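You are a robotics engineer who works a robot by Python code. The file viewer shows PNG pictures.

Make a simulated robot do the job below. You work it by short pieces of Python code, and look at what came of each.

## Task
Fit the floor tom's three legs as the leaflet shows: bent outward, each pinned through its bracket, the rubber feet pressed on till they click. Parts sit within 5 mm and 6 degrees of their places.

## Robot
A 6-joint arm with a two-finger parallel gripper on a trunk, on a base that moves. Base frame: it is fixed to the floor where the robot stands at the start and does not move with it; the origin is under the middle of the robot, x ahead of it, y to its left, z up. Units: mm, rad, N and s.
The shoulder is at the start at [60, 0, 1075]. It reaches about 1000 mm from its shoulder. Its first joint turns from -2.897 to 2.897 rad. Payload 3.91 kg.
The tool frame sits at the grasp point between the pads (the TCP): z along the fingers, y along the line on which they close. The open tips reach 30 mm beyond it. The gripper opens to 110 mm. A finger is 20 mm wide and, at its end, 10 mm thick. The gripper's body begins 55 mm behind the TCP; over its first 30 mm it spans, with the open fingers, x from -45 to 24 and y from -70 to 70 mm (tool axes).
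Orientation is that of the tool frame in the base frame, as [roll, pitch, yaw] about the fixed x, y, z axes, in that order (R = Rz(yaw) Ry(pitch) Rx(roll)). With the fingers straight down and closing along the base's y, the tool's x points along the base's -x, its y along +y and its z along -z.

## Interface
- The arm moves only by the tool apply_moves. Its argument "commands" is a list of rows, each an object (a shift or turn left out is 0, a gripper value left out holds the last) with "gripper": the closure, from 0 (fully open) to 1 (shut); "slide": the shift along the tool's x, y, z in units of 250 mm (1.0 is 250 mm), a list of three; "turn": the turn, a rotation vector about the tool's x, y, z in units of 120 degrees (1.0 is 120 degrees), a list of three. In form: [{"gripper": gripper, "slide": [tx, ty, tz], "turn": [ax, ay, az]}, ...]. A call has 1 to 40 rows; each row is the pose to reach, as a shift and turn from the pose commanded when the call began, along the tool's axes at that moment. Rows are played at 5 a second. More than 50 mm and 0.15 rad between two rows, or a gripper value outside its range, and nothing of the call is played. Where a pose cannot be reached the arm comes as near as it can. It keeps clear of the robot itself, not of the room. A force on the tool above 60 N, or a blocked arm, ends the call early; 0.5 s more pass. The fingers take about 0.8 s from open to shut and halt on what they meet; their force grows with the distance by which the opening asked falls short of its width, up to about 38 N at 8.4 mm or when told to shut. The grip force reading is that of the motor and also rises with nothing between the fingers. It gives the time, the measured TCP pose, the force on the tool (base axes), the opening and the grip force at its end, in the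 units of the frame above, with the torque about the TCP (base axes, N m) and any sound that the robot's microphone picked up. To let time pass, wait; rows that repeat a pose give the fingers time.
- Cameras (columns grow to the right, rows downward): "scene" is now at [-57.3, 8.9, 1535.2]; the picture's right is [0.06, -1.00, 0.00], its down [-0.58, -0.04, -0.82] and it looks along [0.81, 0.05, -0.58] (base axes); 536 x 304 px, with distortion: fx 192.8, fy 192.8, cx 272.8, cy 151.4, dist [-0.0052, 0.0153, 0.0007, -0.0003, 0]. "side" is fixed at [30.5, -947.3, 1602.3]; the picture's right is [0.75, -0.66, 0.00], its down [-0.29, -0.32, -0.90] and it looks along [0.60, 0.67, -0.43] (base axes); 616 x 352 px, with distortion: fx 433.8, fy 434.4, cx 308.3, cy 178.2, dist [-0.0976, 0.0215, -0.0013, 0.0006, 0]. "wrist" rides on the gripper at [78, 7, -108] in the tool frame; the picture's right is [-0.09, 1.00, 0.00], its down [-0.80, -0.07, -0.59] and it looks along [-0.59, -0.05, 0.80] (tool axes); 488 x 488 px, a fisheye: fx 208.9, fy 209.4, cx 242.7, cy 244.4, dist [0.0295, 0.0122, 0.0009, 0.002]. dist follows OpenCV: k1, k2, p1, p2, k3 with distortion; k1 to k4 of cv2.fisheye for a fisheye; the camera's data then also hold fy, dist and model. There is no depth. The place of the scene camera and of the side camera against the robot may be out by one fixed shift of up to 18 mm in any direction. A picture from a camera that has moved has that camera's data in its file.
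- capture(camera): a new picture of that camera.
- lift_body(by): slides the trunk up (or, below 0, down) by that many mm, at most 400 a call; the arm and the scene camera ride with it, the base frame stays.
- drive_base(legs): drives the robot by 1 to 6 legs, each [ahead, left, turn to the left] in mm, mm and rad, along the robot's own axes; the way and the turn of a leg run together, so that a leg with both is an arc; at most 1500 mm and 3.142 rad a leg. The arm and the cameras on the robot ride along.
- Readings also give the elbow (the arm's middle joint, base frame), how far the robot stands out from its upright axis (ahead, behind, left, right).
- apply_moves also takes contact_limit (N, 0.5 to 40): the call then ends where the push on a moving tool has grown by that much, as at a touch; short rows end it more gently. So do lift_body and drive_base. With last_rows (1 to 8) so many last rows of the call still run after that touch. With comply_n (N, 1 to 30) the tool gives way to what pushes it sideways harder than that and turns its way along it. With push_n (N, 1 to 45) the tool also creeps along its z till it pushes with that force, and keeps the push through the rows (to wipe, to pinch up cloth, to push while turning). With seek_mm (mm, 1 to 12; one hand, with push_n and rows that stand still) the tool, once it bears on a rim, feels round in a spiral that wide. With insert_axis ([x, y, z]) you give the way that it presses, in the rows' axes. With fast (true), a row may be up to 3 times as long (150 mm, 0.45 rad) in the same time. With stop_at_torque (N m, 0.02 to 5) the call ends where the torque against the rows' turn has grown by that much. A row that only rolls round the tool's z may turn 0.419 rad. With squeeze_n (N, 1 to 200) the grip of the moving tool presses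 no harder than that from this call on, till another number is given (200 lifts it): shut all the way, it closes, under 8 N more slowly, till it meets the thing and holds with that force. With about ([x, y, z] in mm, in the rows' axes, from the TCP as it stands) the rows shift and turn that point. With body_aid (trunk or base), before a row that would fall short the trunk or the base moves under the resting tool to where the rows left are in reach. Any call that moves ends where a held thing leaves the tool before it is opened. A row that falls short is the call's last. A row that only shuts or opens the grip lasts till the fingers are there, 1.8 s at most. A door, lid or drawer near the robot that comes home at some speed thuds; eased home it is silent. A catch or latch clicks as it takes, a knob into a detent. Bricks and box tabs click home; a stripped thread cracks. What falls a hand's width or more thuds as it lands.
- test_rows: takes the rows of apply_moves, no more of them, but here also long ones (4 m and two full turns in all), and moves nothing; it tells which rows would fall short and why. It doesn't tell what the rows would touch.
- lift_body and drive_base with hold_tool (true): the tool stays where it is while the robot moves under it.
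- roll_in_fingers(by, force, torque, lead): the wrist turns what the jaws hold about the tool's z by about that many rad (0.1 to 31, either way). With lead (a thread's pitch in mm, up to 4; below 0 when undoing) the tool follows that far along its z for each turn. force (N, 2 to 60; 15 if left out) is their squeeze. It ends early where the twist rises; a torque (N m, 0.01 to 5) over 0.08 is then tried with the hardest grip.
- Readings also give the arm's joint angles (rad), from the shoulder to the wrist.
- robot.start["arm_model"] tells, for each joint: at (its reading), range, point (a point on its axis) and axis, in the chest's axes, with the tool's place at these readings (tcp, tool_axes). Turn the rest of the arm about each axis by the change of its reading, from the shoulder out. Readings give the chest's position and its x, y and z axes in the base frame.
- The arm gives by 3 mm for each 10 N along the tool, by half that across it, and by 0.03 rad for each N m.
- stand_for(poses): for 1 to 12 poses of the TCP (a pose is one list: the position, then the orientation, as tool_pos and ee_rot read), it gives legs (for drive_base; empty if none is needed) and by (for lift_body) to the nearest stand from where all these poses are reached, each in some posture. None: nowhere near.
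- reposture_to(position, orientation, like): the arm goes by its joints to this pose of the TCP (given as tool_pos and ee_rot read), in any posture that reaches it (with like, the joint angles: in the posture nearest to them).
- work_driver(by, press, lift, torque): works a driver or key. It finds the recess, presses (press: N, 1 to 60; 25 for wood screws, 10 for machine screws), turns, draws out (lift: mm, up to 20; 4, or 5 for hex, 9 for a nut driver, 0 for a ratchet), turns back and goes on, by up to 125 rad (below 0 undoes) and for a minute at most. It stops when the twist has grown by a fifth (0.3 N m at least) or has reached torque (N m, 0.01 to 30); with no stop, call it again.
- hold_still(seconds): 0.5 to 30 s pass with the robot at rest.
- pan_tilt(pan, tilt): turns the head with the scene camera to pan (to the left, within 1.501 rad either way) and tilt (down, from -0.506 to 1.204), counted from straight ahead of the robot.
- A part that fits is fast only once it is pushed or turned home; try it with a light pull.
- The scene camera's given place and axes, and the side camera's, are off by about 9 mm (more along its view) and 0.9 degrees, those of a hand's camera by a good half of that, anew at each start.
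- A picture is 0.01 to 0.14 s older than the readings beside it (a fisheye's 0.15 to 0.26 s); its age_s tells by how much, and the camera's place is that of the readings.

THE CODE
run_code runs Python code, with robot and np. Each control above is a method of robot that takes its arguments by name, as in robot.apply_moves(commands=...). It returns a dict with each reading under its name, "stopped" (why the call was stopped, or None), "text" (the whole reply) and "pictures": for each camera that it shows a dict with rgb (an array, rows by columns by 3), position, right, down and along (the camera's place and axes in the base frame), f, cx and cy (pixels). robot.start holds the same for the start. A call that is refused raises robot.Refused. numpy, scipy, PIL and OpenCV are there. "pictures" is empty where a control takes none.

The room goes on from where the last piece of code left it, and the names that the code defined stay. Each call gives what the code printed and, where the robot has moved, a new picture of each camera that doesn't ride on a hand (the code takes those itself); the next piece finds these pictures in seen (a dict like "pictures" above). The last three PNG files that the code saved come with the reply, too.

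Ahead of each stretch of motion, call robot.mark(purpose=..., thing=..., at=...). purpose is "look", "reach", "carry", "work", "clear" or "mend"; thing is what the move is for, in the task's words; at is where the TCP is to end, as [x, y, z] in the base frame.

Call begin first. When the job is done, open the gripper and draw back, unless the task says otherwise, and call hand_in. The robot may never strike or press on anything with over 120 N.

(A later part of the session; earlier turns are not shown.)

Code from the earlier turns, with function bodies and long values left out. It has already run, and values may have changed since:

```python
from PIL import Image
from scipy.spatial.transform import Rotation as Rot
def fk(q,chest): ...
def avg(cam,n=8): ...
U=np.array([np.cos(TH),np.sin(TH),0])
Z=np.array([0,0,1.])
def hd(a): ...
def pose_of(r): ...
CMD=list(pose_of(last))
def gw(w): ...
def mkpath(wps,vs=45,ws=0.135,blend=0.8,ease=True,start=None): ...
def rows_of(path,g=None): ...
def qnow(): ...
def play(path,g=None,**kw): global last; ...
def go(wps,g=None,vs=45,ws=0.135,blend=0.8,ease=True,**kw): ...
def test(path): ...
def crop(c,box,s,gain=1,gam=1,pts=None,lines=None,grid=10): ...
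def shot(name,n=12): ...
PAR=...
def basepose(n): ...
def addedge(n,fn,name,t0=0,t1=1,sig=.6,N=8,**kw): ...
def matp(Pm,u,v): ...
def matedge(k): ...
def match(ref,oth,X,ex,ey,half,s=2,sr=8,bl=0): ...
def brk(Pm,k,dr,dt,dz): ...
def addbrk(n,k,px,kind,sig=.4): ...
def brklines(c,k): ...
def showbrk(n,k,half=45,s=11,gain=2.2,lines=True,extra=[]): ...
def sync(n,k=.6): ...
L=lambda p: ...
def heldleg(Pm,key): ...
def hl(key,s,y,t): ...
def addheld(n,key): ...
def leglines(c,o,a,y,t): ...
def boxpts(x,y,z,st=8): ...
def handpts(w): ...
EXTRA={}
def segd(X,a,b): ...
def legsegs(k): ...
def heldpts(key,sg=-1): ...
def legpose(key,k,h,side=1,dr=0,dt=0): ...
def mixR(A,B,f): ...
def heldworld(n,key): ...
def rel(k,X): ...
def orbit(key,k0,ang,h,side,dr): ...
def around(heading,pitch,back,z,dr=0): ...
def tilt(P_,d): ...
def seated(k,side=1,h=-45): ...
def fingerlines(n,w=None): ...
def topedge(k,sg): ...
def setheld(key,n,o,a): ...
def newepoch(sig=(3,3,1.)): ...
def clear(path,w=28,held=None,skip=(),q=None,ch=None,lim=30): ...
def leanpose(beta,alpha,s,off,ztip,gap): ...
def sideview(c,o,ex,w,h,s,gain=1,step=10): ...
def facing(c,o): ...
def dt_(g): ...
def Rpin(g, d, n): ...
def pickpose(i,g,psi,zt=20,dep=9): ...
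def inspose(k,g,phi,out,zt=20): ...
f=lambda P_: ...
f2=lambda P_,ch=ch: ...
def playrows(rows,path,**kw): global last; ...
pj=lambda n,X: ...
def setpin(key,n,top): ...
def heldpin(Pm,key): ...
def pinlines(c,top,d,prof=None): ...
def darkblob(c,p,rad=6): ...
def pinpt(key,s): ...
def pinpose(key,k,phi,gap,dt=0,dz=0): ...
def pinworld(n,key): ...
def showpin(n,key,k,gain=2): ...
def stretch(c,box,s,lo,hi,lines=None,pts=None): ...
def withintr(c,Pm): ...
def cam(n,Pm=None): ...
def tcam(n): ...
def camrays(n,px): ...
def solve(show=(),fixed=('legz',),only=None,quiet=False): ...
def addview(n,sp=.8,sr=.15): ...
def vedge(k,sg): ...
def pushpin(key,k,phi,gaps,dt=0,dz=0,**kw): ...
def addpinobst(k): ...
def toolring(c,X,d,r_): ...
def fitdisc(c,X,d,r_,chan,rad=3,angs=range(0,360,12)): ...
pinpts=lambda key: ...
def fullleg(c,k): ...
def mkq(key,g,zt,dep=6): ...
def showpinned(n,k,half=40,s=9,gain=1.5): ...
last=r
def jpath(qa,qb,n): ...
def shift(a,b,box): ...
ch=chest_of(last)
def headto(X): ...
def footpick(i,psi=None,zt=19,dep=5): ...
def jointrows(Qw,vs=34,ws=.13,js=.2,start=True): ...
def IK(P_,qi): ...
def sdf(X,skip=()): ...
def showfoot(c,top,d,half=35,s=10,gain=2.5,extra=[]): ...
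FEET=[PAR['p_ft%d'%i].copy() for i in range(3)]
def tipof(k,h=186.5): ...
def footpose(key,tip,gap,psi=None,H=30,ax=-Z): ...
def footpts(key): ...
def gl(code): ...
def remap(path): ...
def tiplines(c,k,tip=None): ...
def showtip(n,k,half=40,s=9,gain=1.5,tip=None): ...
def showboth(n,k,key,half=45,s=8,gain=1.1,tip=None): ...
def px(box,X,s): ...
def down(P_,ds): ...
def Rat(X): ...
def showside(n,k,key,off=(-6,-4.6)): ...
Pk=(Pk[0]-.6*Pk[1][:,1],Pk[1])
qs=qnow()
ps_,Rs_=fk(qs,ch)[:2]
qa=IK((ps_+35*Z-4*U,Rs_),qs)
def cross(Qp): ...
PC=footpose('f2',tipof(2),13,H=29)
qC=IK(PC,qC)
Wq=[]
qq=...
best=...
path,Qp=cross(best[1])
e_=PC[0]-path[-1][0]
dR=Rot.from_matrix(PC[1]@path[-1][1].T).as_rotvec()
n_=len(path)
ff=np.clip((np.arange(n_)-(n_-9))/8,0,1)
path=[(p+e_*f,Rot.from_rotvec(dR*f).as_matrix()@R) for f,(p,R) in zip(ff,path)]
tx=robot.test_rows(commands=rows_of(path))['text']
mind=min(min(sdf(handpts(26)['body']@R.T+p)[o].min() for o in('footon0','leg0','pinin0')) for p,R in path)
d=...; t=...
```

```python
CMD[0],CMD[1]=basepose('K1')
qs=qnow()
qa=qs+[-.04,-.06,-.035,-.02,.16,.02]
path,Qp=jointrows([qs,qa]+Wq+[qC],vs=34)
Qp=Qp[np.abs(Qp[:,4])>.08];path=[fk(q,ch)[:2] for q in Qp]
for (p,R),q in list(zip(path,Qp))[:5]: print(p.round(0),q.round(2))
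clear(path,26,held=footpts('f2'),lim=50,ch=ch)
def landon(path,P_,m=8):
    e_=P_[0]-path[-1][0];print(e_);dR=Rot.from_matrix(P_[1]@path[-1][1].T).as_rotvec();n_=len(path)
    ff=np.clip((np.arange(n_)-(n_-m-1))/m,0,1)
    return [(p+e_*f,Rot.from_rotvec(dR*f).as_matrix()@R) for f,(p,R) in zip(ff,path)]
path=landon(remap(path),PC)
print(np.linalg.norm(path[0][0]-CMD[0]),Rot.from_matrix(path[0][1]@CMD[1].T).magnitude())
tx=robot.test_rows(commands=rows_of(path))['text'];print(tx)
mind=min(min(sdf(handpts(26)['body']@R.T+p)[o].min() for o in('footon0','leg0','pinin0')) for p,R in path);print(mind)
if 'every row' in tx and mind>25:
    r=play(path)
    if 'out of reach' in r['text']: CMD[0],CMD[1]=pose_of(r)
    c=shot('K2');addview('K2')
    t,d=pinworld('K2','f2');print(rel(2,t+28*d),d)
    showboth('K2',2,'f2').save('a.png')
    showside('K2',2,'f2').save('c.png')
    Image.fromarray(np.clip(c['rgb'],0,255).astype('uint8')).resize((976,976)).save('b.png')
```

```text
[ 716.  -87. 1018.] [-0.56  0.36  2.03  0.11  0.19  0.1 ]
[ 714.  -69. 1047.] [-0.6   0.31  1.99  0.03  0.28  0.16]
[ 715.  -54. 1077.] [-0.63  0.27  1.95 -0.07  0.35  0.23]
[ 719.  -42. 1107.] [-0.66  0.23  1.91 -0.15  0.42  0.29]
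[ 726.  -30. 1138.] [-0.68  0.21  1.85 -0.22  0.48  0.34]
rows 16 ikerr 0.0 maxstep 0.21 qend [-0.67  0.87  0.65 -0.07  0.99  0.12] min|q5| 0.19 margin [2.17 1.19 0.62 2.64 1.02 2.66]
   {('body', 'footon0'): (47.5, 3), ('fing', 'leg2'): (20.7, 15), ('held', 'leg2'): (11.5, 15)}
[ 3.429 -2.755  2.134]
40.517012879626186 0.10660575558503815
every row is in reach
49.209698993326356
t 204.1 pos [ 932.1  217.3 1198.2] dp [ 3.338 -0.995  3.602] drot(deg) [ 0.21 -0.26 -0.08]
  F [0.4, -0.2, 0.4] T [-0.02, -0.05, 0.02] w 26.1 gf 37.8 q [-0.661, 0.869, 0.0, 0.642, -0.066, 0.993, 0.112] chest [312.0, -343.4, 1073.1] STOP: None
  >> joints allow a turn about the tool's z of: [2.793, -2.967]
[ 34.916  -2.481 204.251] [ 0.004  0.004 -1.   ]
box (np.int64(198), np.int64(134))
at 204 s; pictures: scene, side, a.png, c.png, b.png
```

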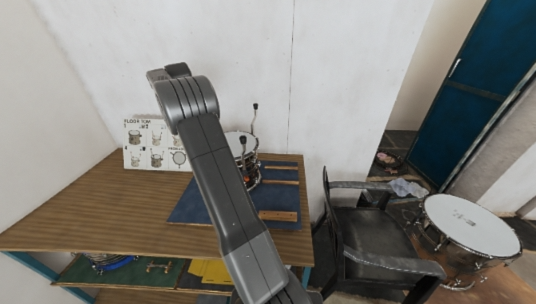

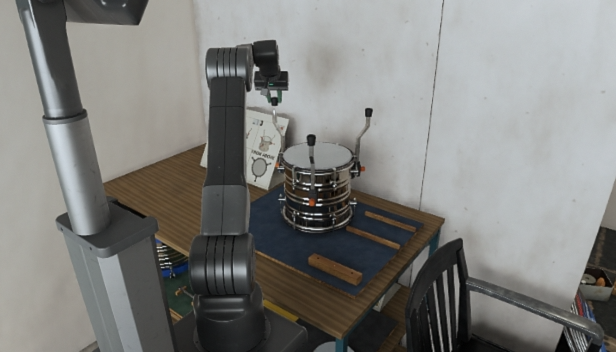

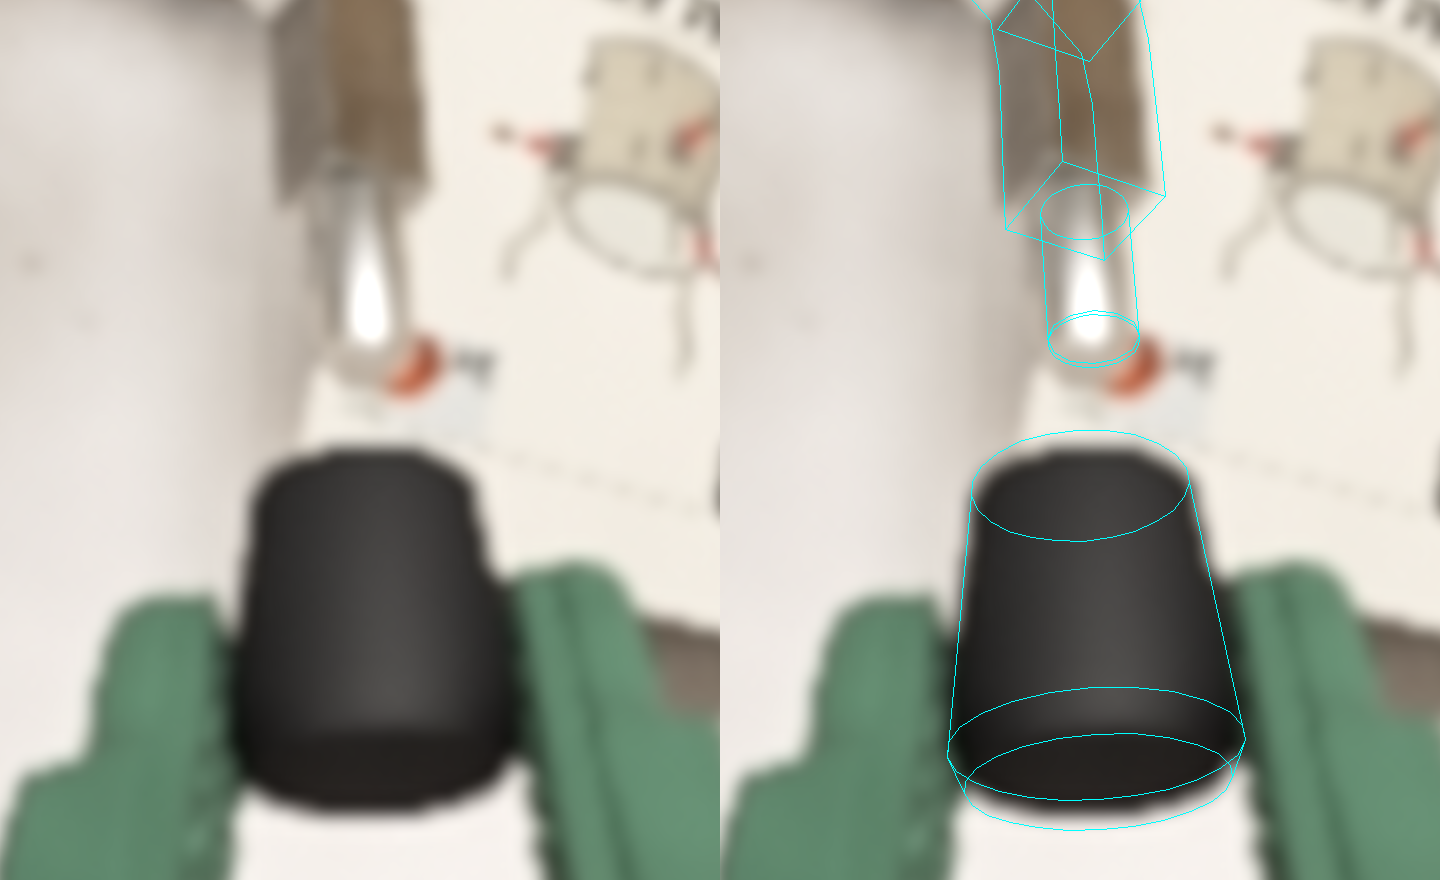

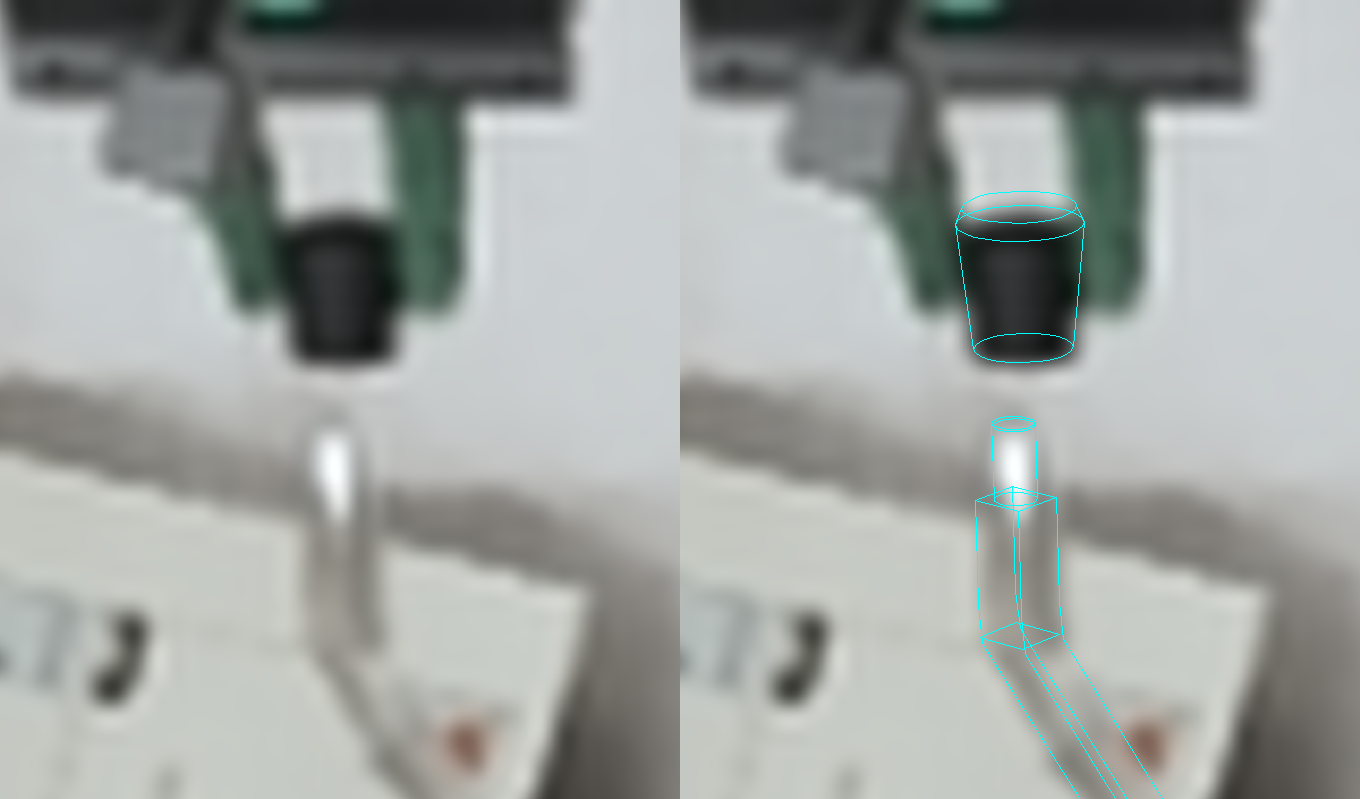

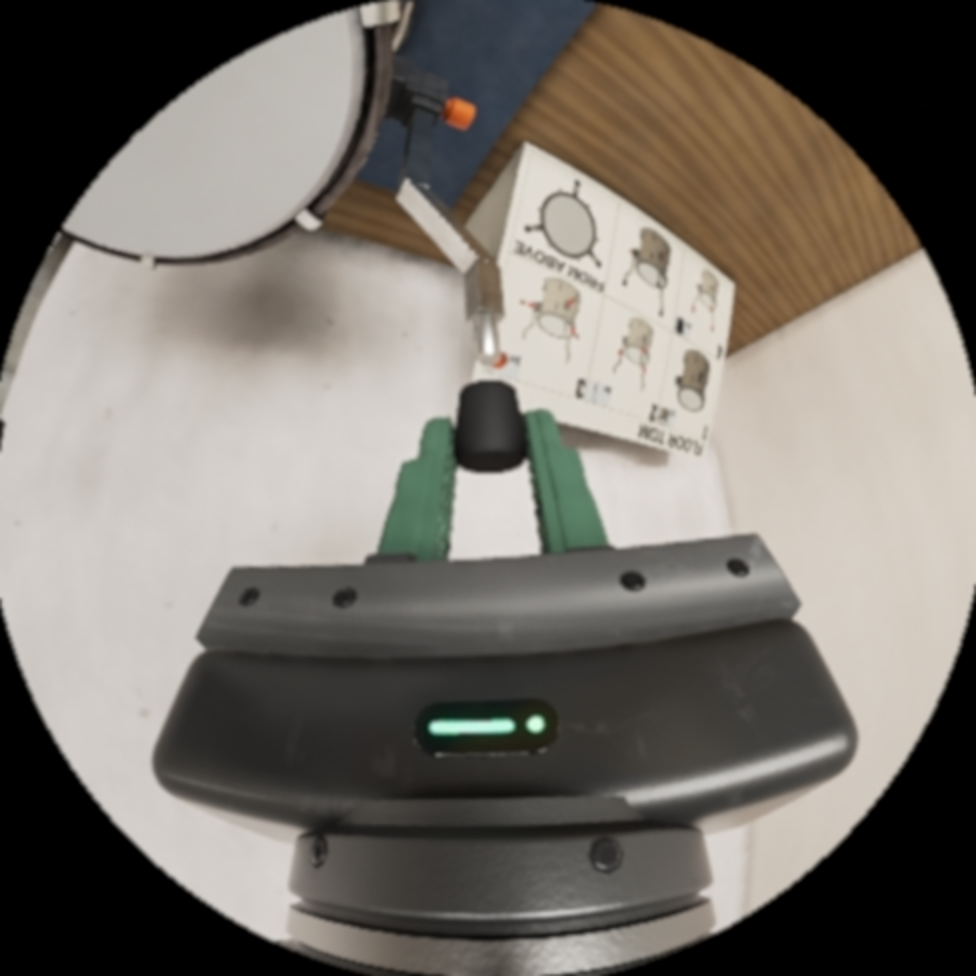

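```python
e_=(tipof(2)-.9*PC[1][:,1]-.5*hd(45)-(t+28*d))*[1,1,0];print(e_,e_@PC[1][:,1],e_@hd(45))
PC=(PC[0]+e_,PC[1])
r=play(down(PC,[5,9.5]))
c=shot('K3');addview('K3')
t,d=pinworld('K3','f2');print(rel(2,t+28*d),d)
showboth('K3',2,'f2').save('a.png')
showside('K3',2,'f2',off=(-6,-3.9)).save('c.png')
```

```text
[-2.36  -0.393 -0.   ] 1.3853899579202842 -1.946328692850456
t 205.6 pos [ 927.9  216.6 1187.9] dp [ 1.497 -1.303  2.802] drot(deg) [ 0.21 -0.26 -0.08]
  F [0.8, 0.0, -0.5] T [0.01, 0.02, 0.0] w 26.1 gf 37.9 q [-0.663, 0.862, 0.0, 0.681, -0.07, 0.963, 0.117] chest [312.0, -343.4, 1073.0] STOP: None
  >> joints allow a turn about the tool's z of: [2.793, -3.142]
[ 34.355   1.963 193.922] [ 0.004  0.002 -1.   ]
box (np.int64(198), np.int64(134))
at 206 s; pictures: scene, side, a.png, c.png
```

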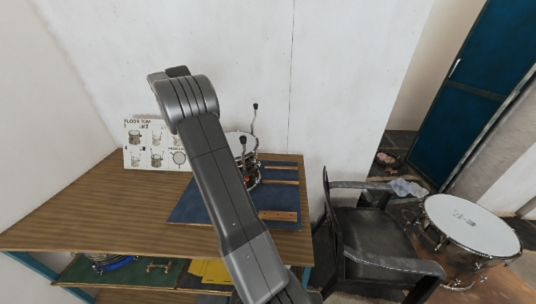

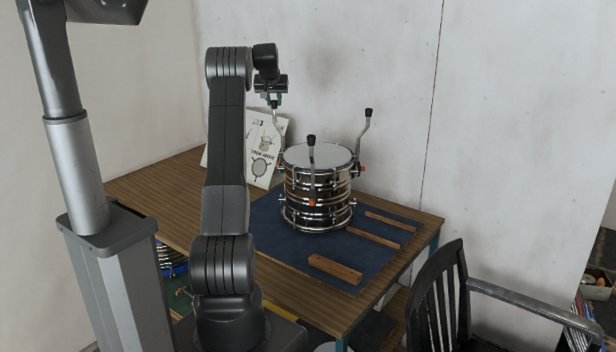

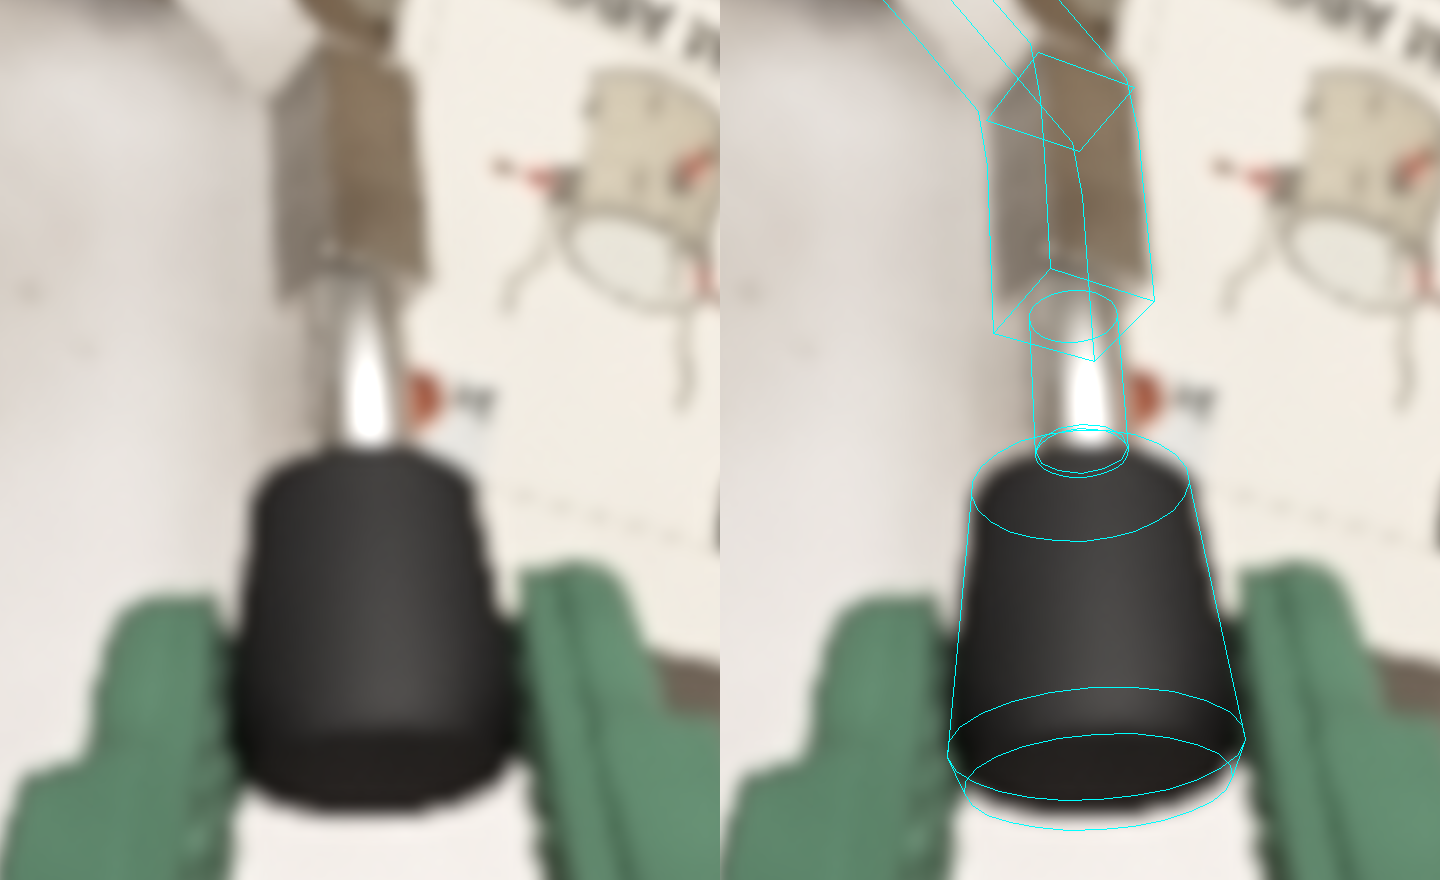

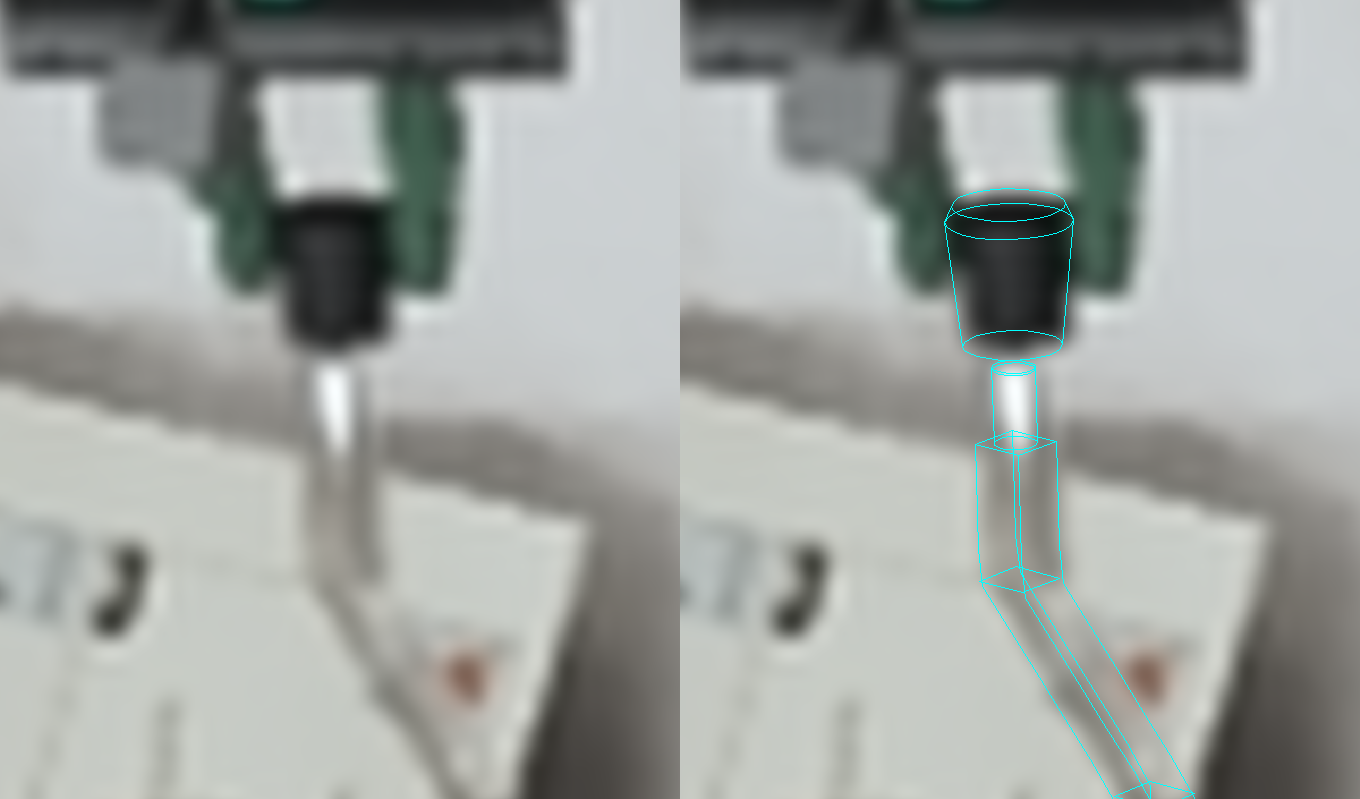

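```python
PC=(PC[0]+.4*PC[1][:,1]+.6*hd(45),PC[1])
robot.mark(purpose='work',thing='third rubber foot',at=[float(x) for x in PC[0]-28*Z])
z0=last['tool_pos'][2]
r=play(down(PC,[11.5,14,17,20,23,26,28.5,31,33,35,37,39]),contact_limit=15)
c=shot('K4');addview('K4')
dep_=9.5+z0-last['tool_pos'][2]
t,d=pinworld('K4','f2');print(rel(2,t+28*d),d,dep_)
showboth('K4',2,'f2').save('a.png')
showside('K4',2,'f2',off=(-6,-3.9)).save('c.png')
```

```text
t 208.7 pos [ 927.4  217.4 1168.1] dp [ 0.855 -1.21  12.502] drot(deg) [ 0.5  -0.86 -0.14]
  F [0.2, -0.7, 2.8] T [-0.08, -0.14, 0.02] w 26.1 gf 38.1 q [-0.665, 0.871, 0.0, 0.726, -0.079, 0.901, 0.124] chest [311.8, -343.6, 1072.9] STOP: stopped in row 12: the force on the tool changed by as much as was asked; the commanded pose now lies on the row's line, as far along as the tool got
  >> joints allow a turn about the tool's z of: [2.793, -3.142]
  >> heard: snap
  >> stopped in row 12: the force on the tool changed by as much as was asked; the commanded pose now lies on the row's line, as far along as the tool got
[ 36.358   0.941 174.754] [ 0.014  0.008 -1.   ] 29.300000000000182
box (np.int64(198), np.int64(134))
at 209 s; pictures: scene, side, a.png, c.png
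```

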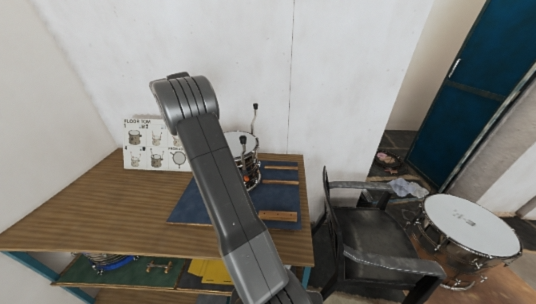

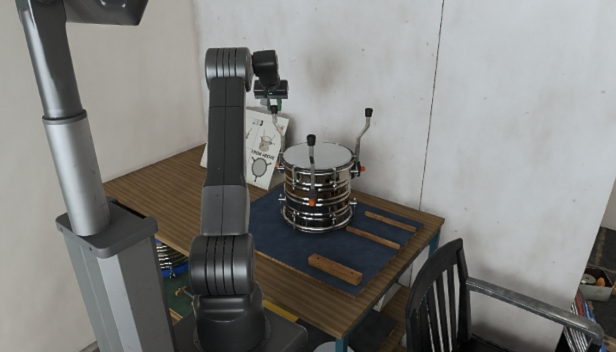

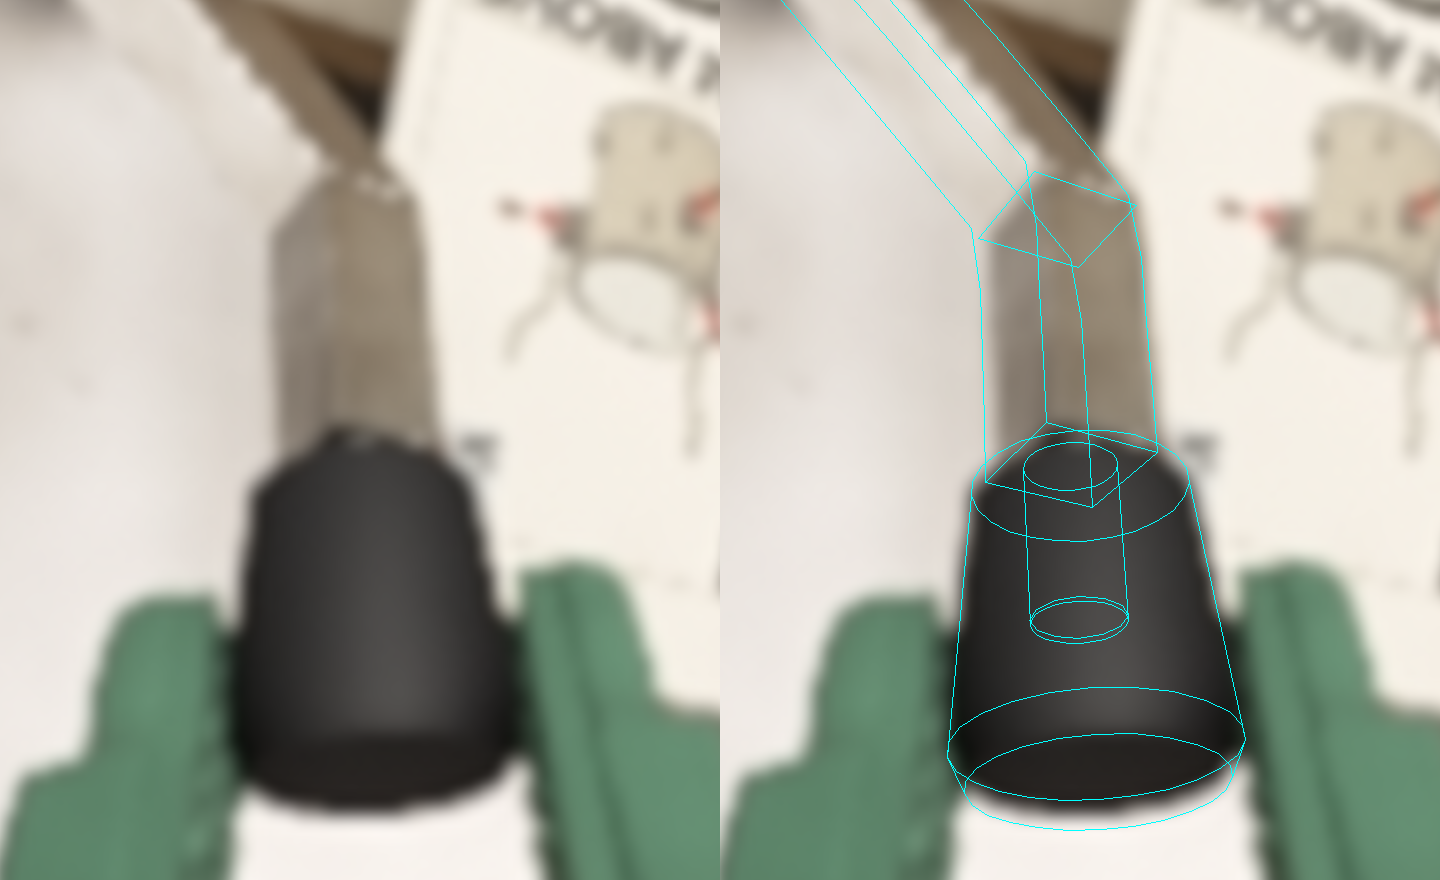

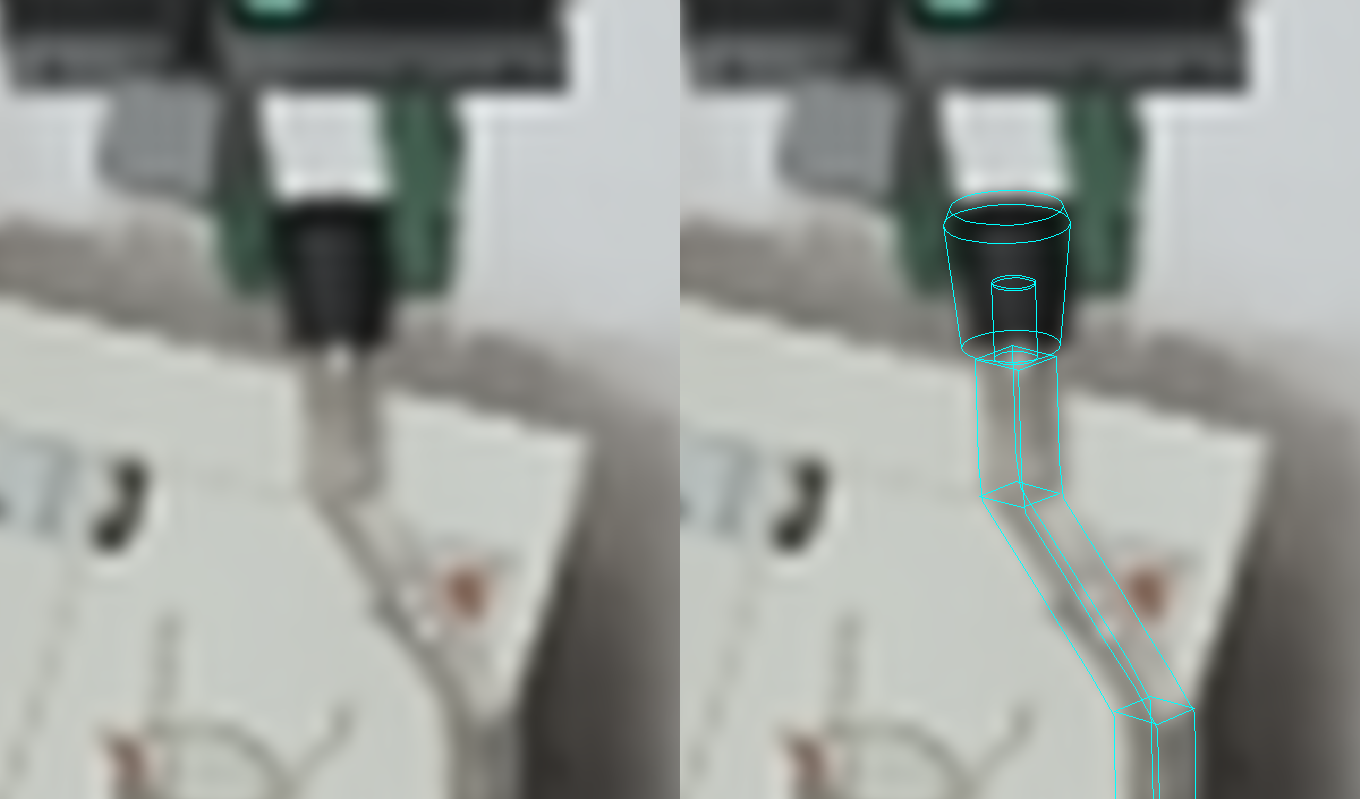

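```python
CMD[0],CMD[1]=PC[0]-30*Z,PC[1]
r=play(down(PC,[33,36,39,41]))
c=shot('K5',8);addview('K5')
t,d=pinworld('K5','f2');print(rel(2,t+28*d),d)
showboth('K5',2,'f2').save('a.png')
showside('K5',2,'f2',off=(-6,-3.9)).save('c.png')
r=play(down(PC,[37,32,28,25.7,25.7]))
c=shot('K6',8);addview('K6')
t,d=pinworld('K6','f2');print(rel(2,t+28*d),d)
showboth('K6',2,'f2').save('b.png')
```

```text
t 209.8 pos [ 926.8  217.2 1168.8] dp [ 0.255 -1.41  15.202] drot(deg) [ 0.74 -1.11  0.03]
  F [-1.3, 1.2, 18.0] T [0.09, -0.19, 0.03] w 26.1 gf 37.8 q [-0.667, 0.871, 0.0, 0.731, -0.079, 0.89, 0.124] chest [310.6, -344.7, 1072.7] STOP: None
  >> joints allow a turn about the tool's z of: [2.793, -3.142]
[ 35.755   0.901 174.748] [ 0.018  0.012 -1.   ]
box (np.int64(198), np.int64(134))
t 210.9 pos [ 929.7  217.9 1170.2] dp [ 3.155 -0.71   1.302] drot(deg) [ 0.08  0.09 -0.21]
  F [-0.7, -0.2, -4.6] T [0.1, 0.07, 0.02] w 26.1 gf 38.4 q [-0.661, 0.876, 0.0, 0.703, -0.066, 0.93, 0.117] chest [312.9, -343.7, 1072.1] STOP: None
  >> joints allow a turn about the tool's z of: [2.793, -3.142]
[ 35.657  -0.481 176.281] [-0.003  0.002 -1.   ]
box (np.int64(198), np.int64(134))
at 211 s; pictures: scene, side, a.png, c.png, b.png
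```

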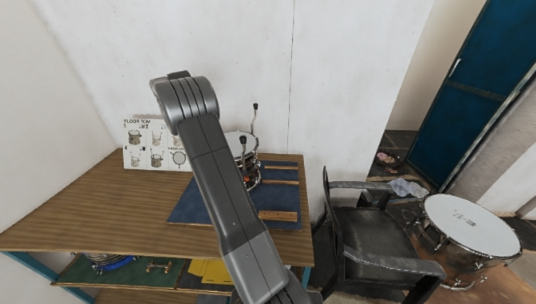

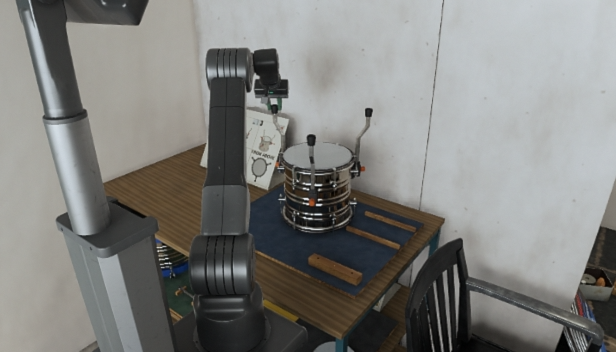

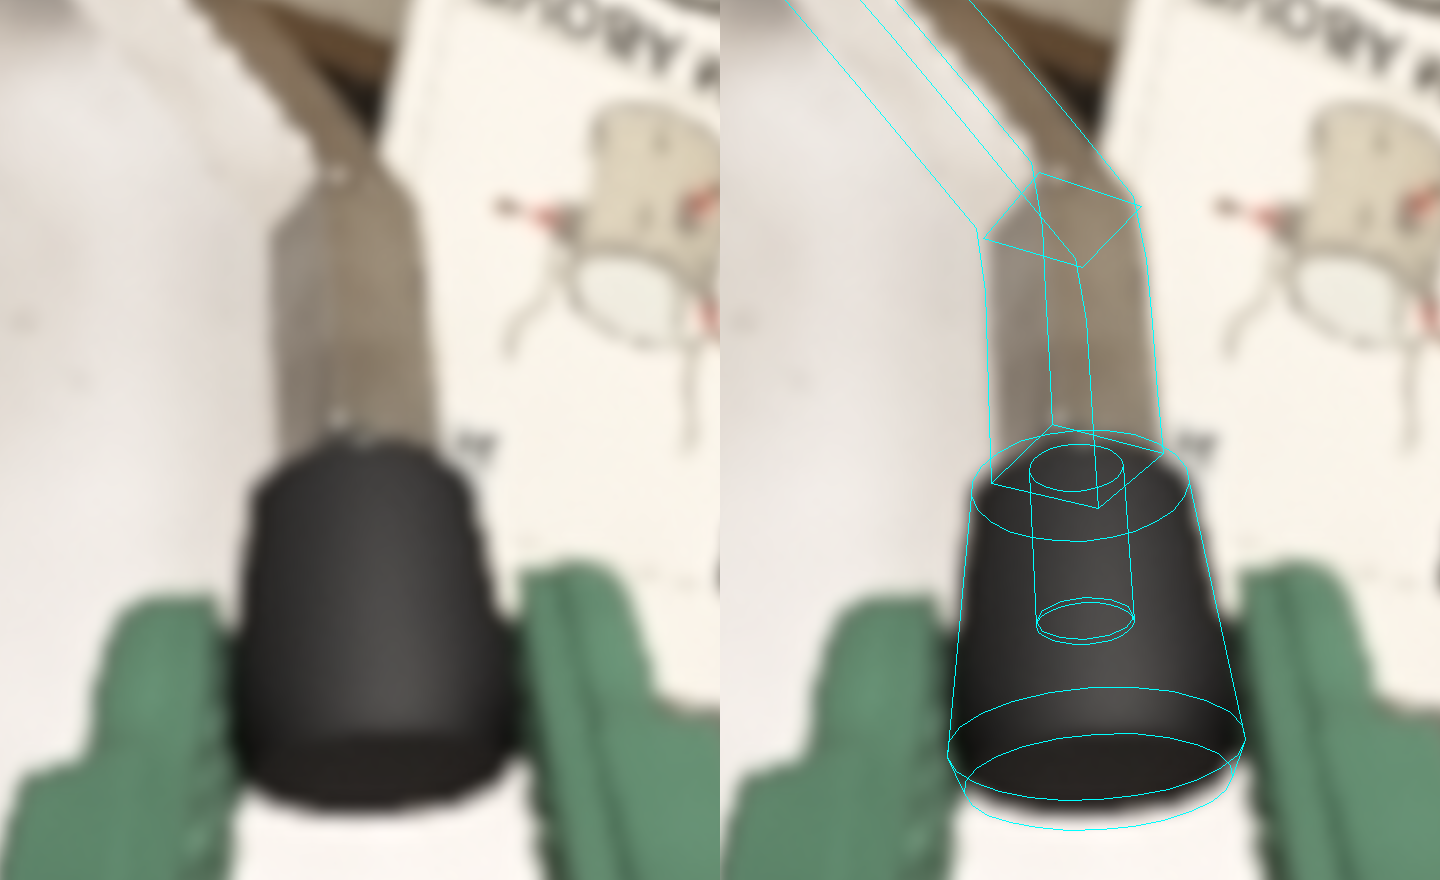

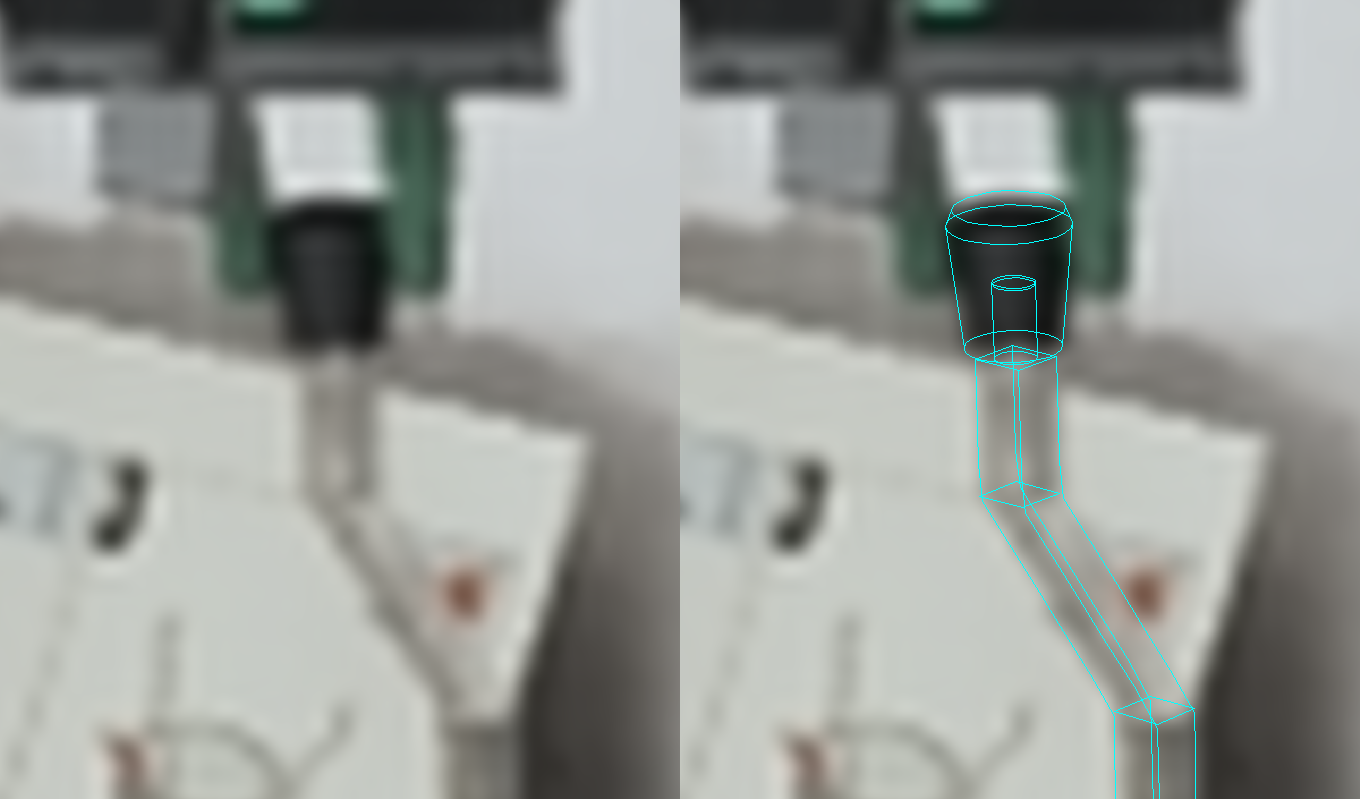

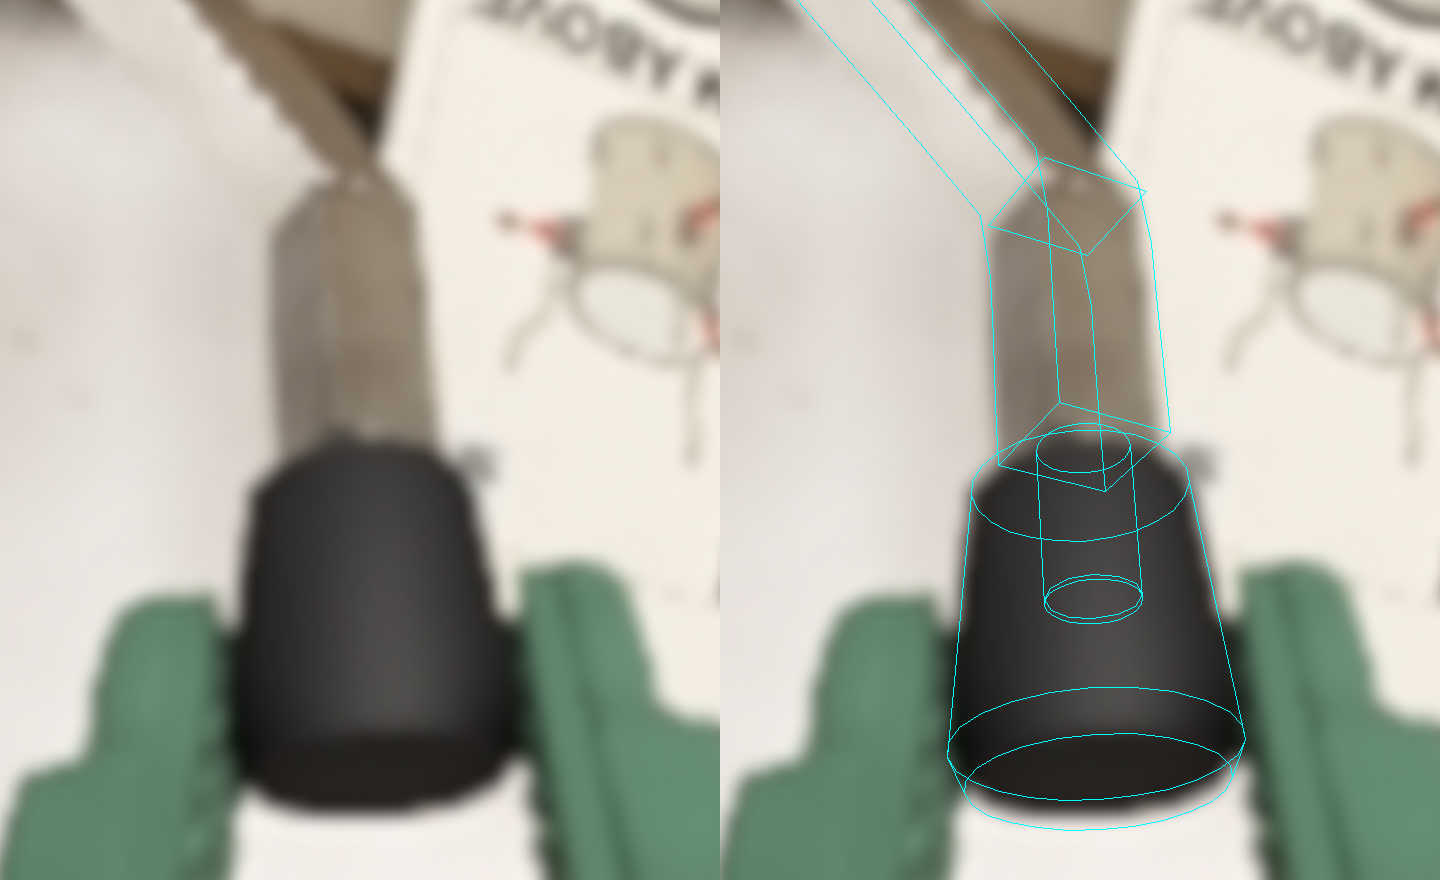

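```python
EXTRA['footon2']=(brk(PAR,2,36,0,182),brk(PAR,2,36,0,197),14)
Xe=np.array([810,100,1290.])
robot.mark(purpose='clear',thing='third rubber foot',at=[float(x) for x in Xe])
r=play(down(PC,[28.5]),g=gw(60))
path=mkpath([(CMD[0]-25*hd(45)+35*Z,PC[1]),(Xe,PC[1])],vs=36)
clear(path,60,lim=50)
r=play(path,g=0.0)
c=shot('E1');addview('E1')
Image.fromarray(np.clip(c['rgb'],0,255).astype('uint8')[::-1,::-1]).resize((1220,1220),Image.BICUBIC).save('a.png')
cs_=avg('side',16)
crop(cs_,(240,90,420,260),7,gain=1.3,gam=.85).save('b.png')
```

```text
t 212.0 pos [ 928.4  218.5 1170. ] dp [ 1.855 -0.11   3.902] drot(deg) [ 0.08  0.09 -0.21]
  F [-0.3, 0.0, 0.3] T [0.02, 0.0, 0.01] w 59.9 gf 0.0 q [-0.663, 0.876, 0.0, 0.703, -0.066, 0.93, 0.117] chest [312.6, -343.9, 1072.3] STOP: None
  >> joints allow a turn about the tool's z of: [2.793, -3.142]
rows 8 ikerr 0.0 maxstep 0.07 qend [-0.7   0.42  1.11 -0.09  0.98  0.15] min|q5| 0.93 margin [2.16 1.21 0.7  2.77 1.02 2.85]
   {('fing', 'leg2'): (22.9, 0), ('fing', 'footon2'): (14.3, 0)}
t 214.2 pos [ 811.    99.1 1292.6] dp [ 1.  -0.9  2.6] drot(deg) [ 0.17 -0.21 -0.08]
  F [0.5, -0.5, -0.5] T [0.0, -0.01, 0.01] w 109.7 gf 0.1 q [-0.693, 0.417, 0.0, 1.108, -0.089, 0.983, 0.15] chest [312.6, -344.2, 1072.5] STOP: None
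  >> joints allow a turn about the tool's z of: [2.793, -3.142]
at 214 s; pictures: scene, side, a.png, b.png
```

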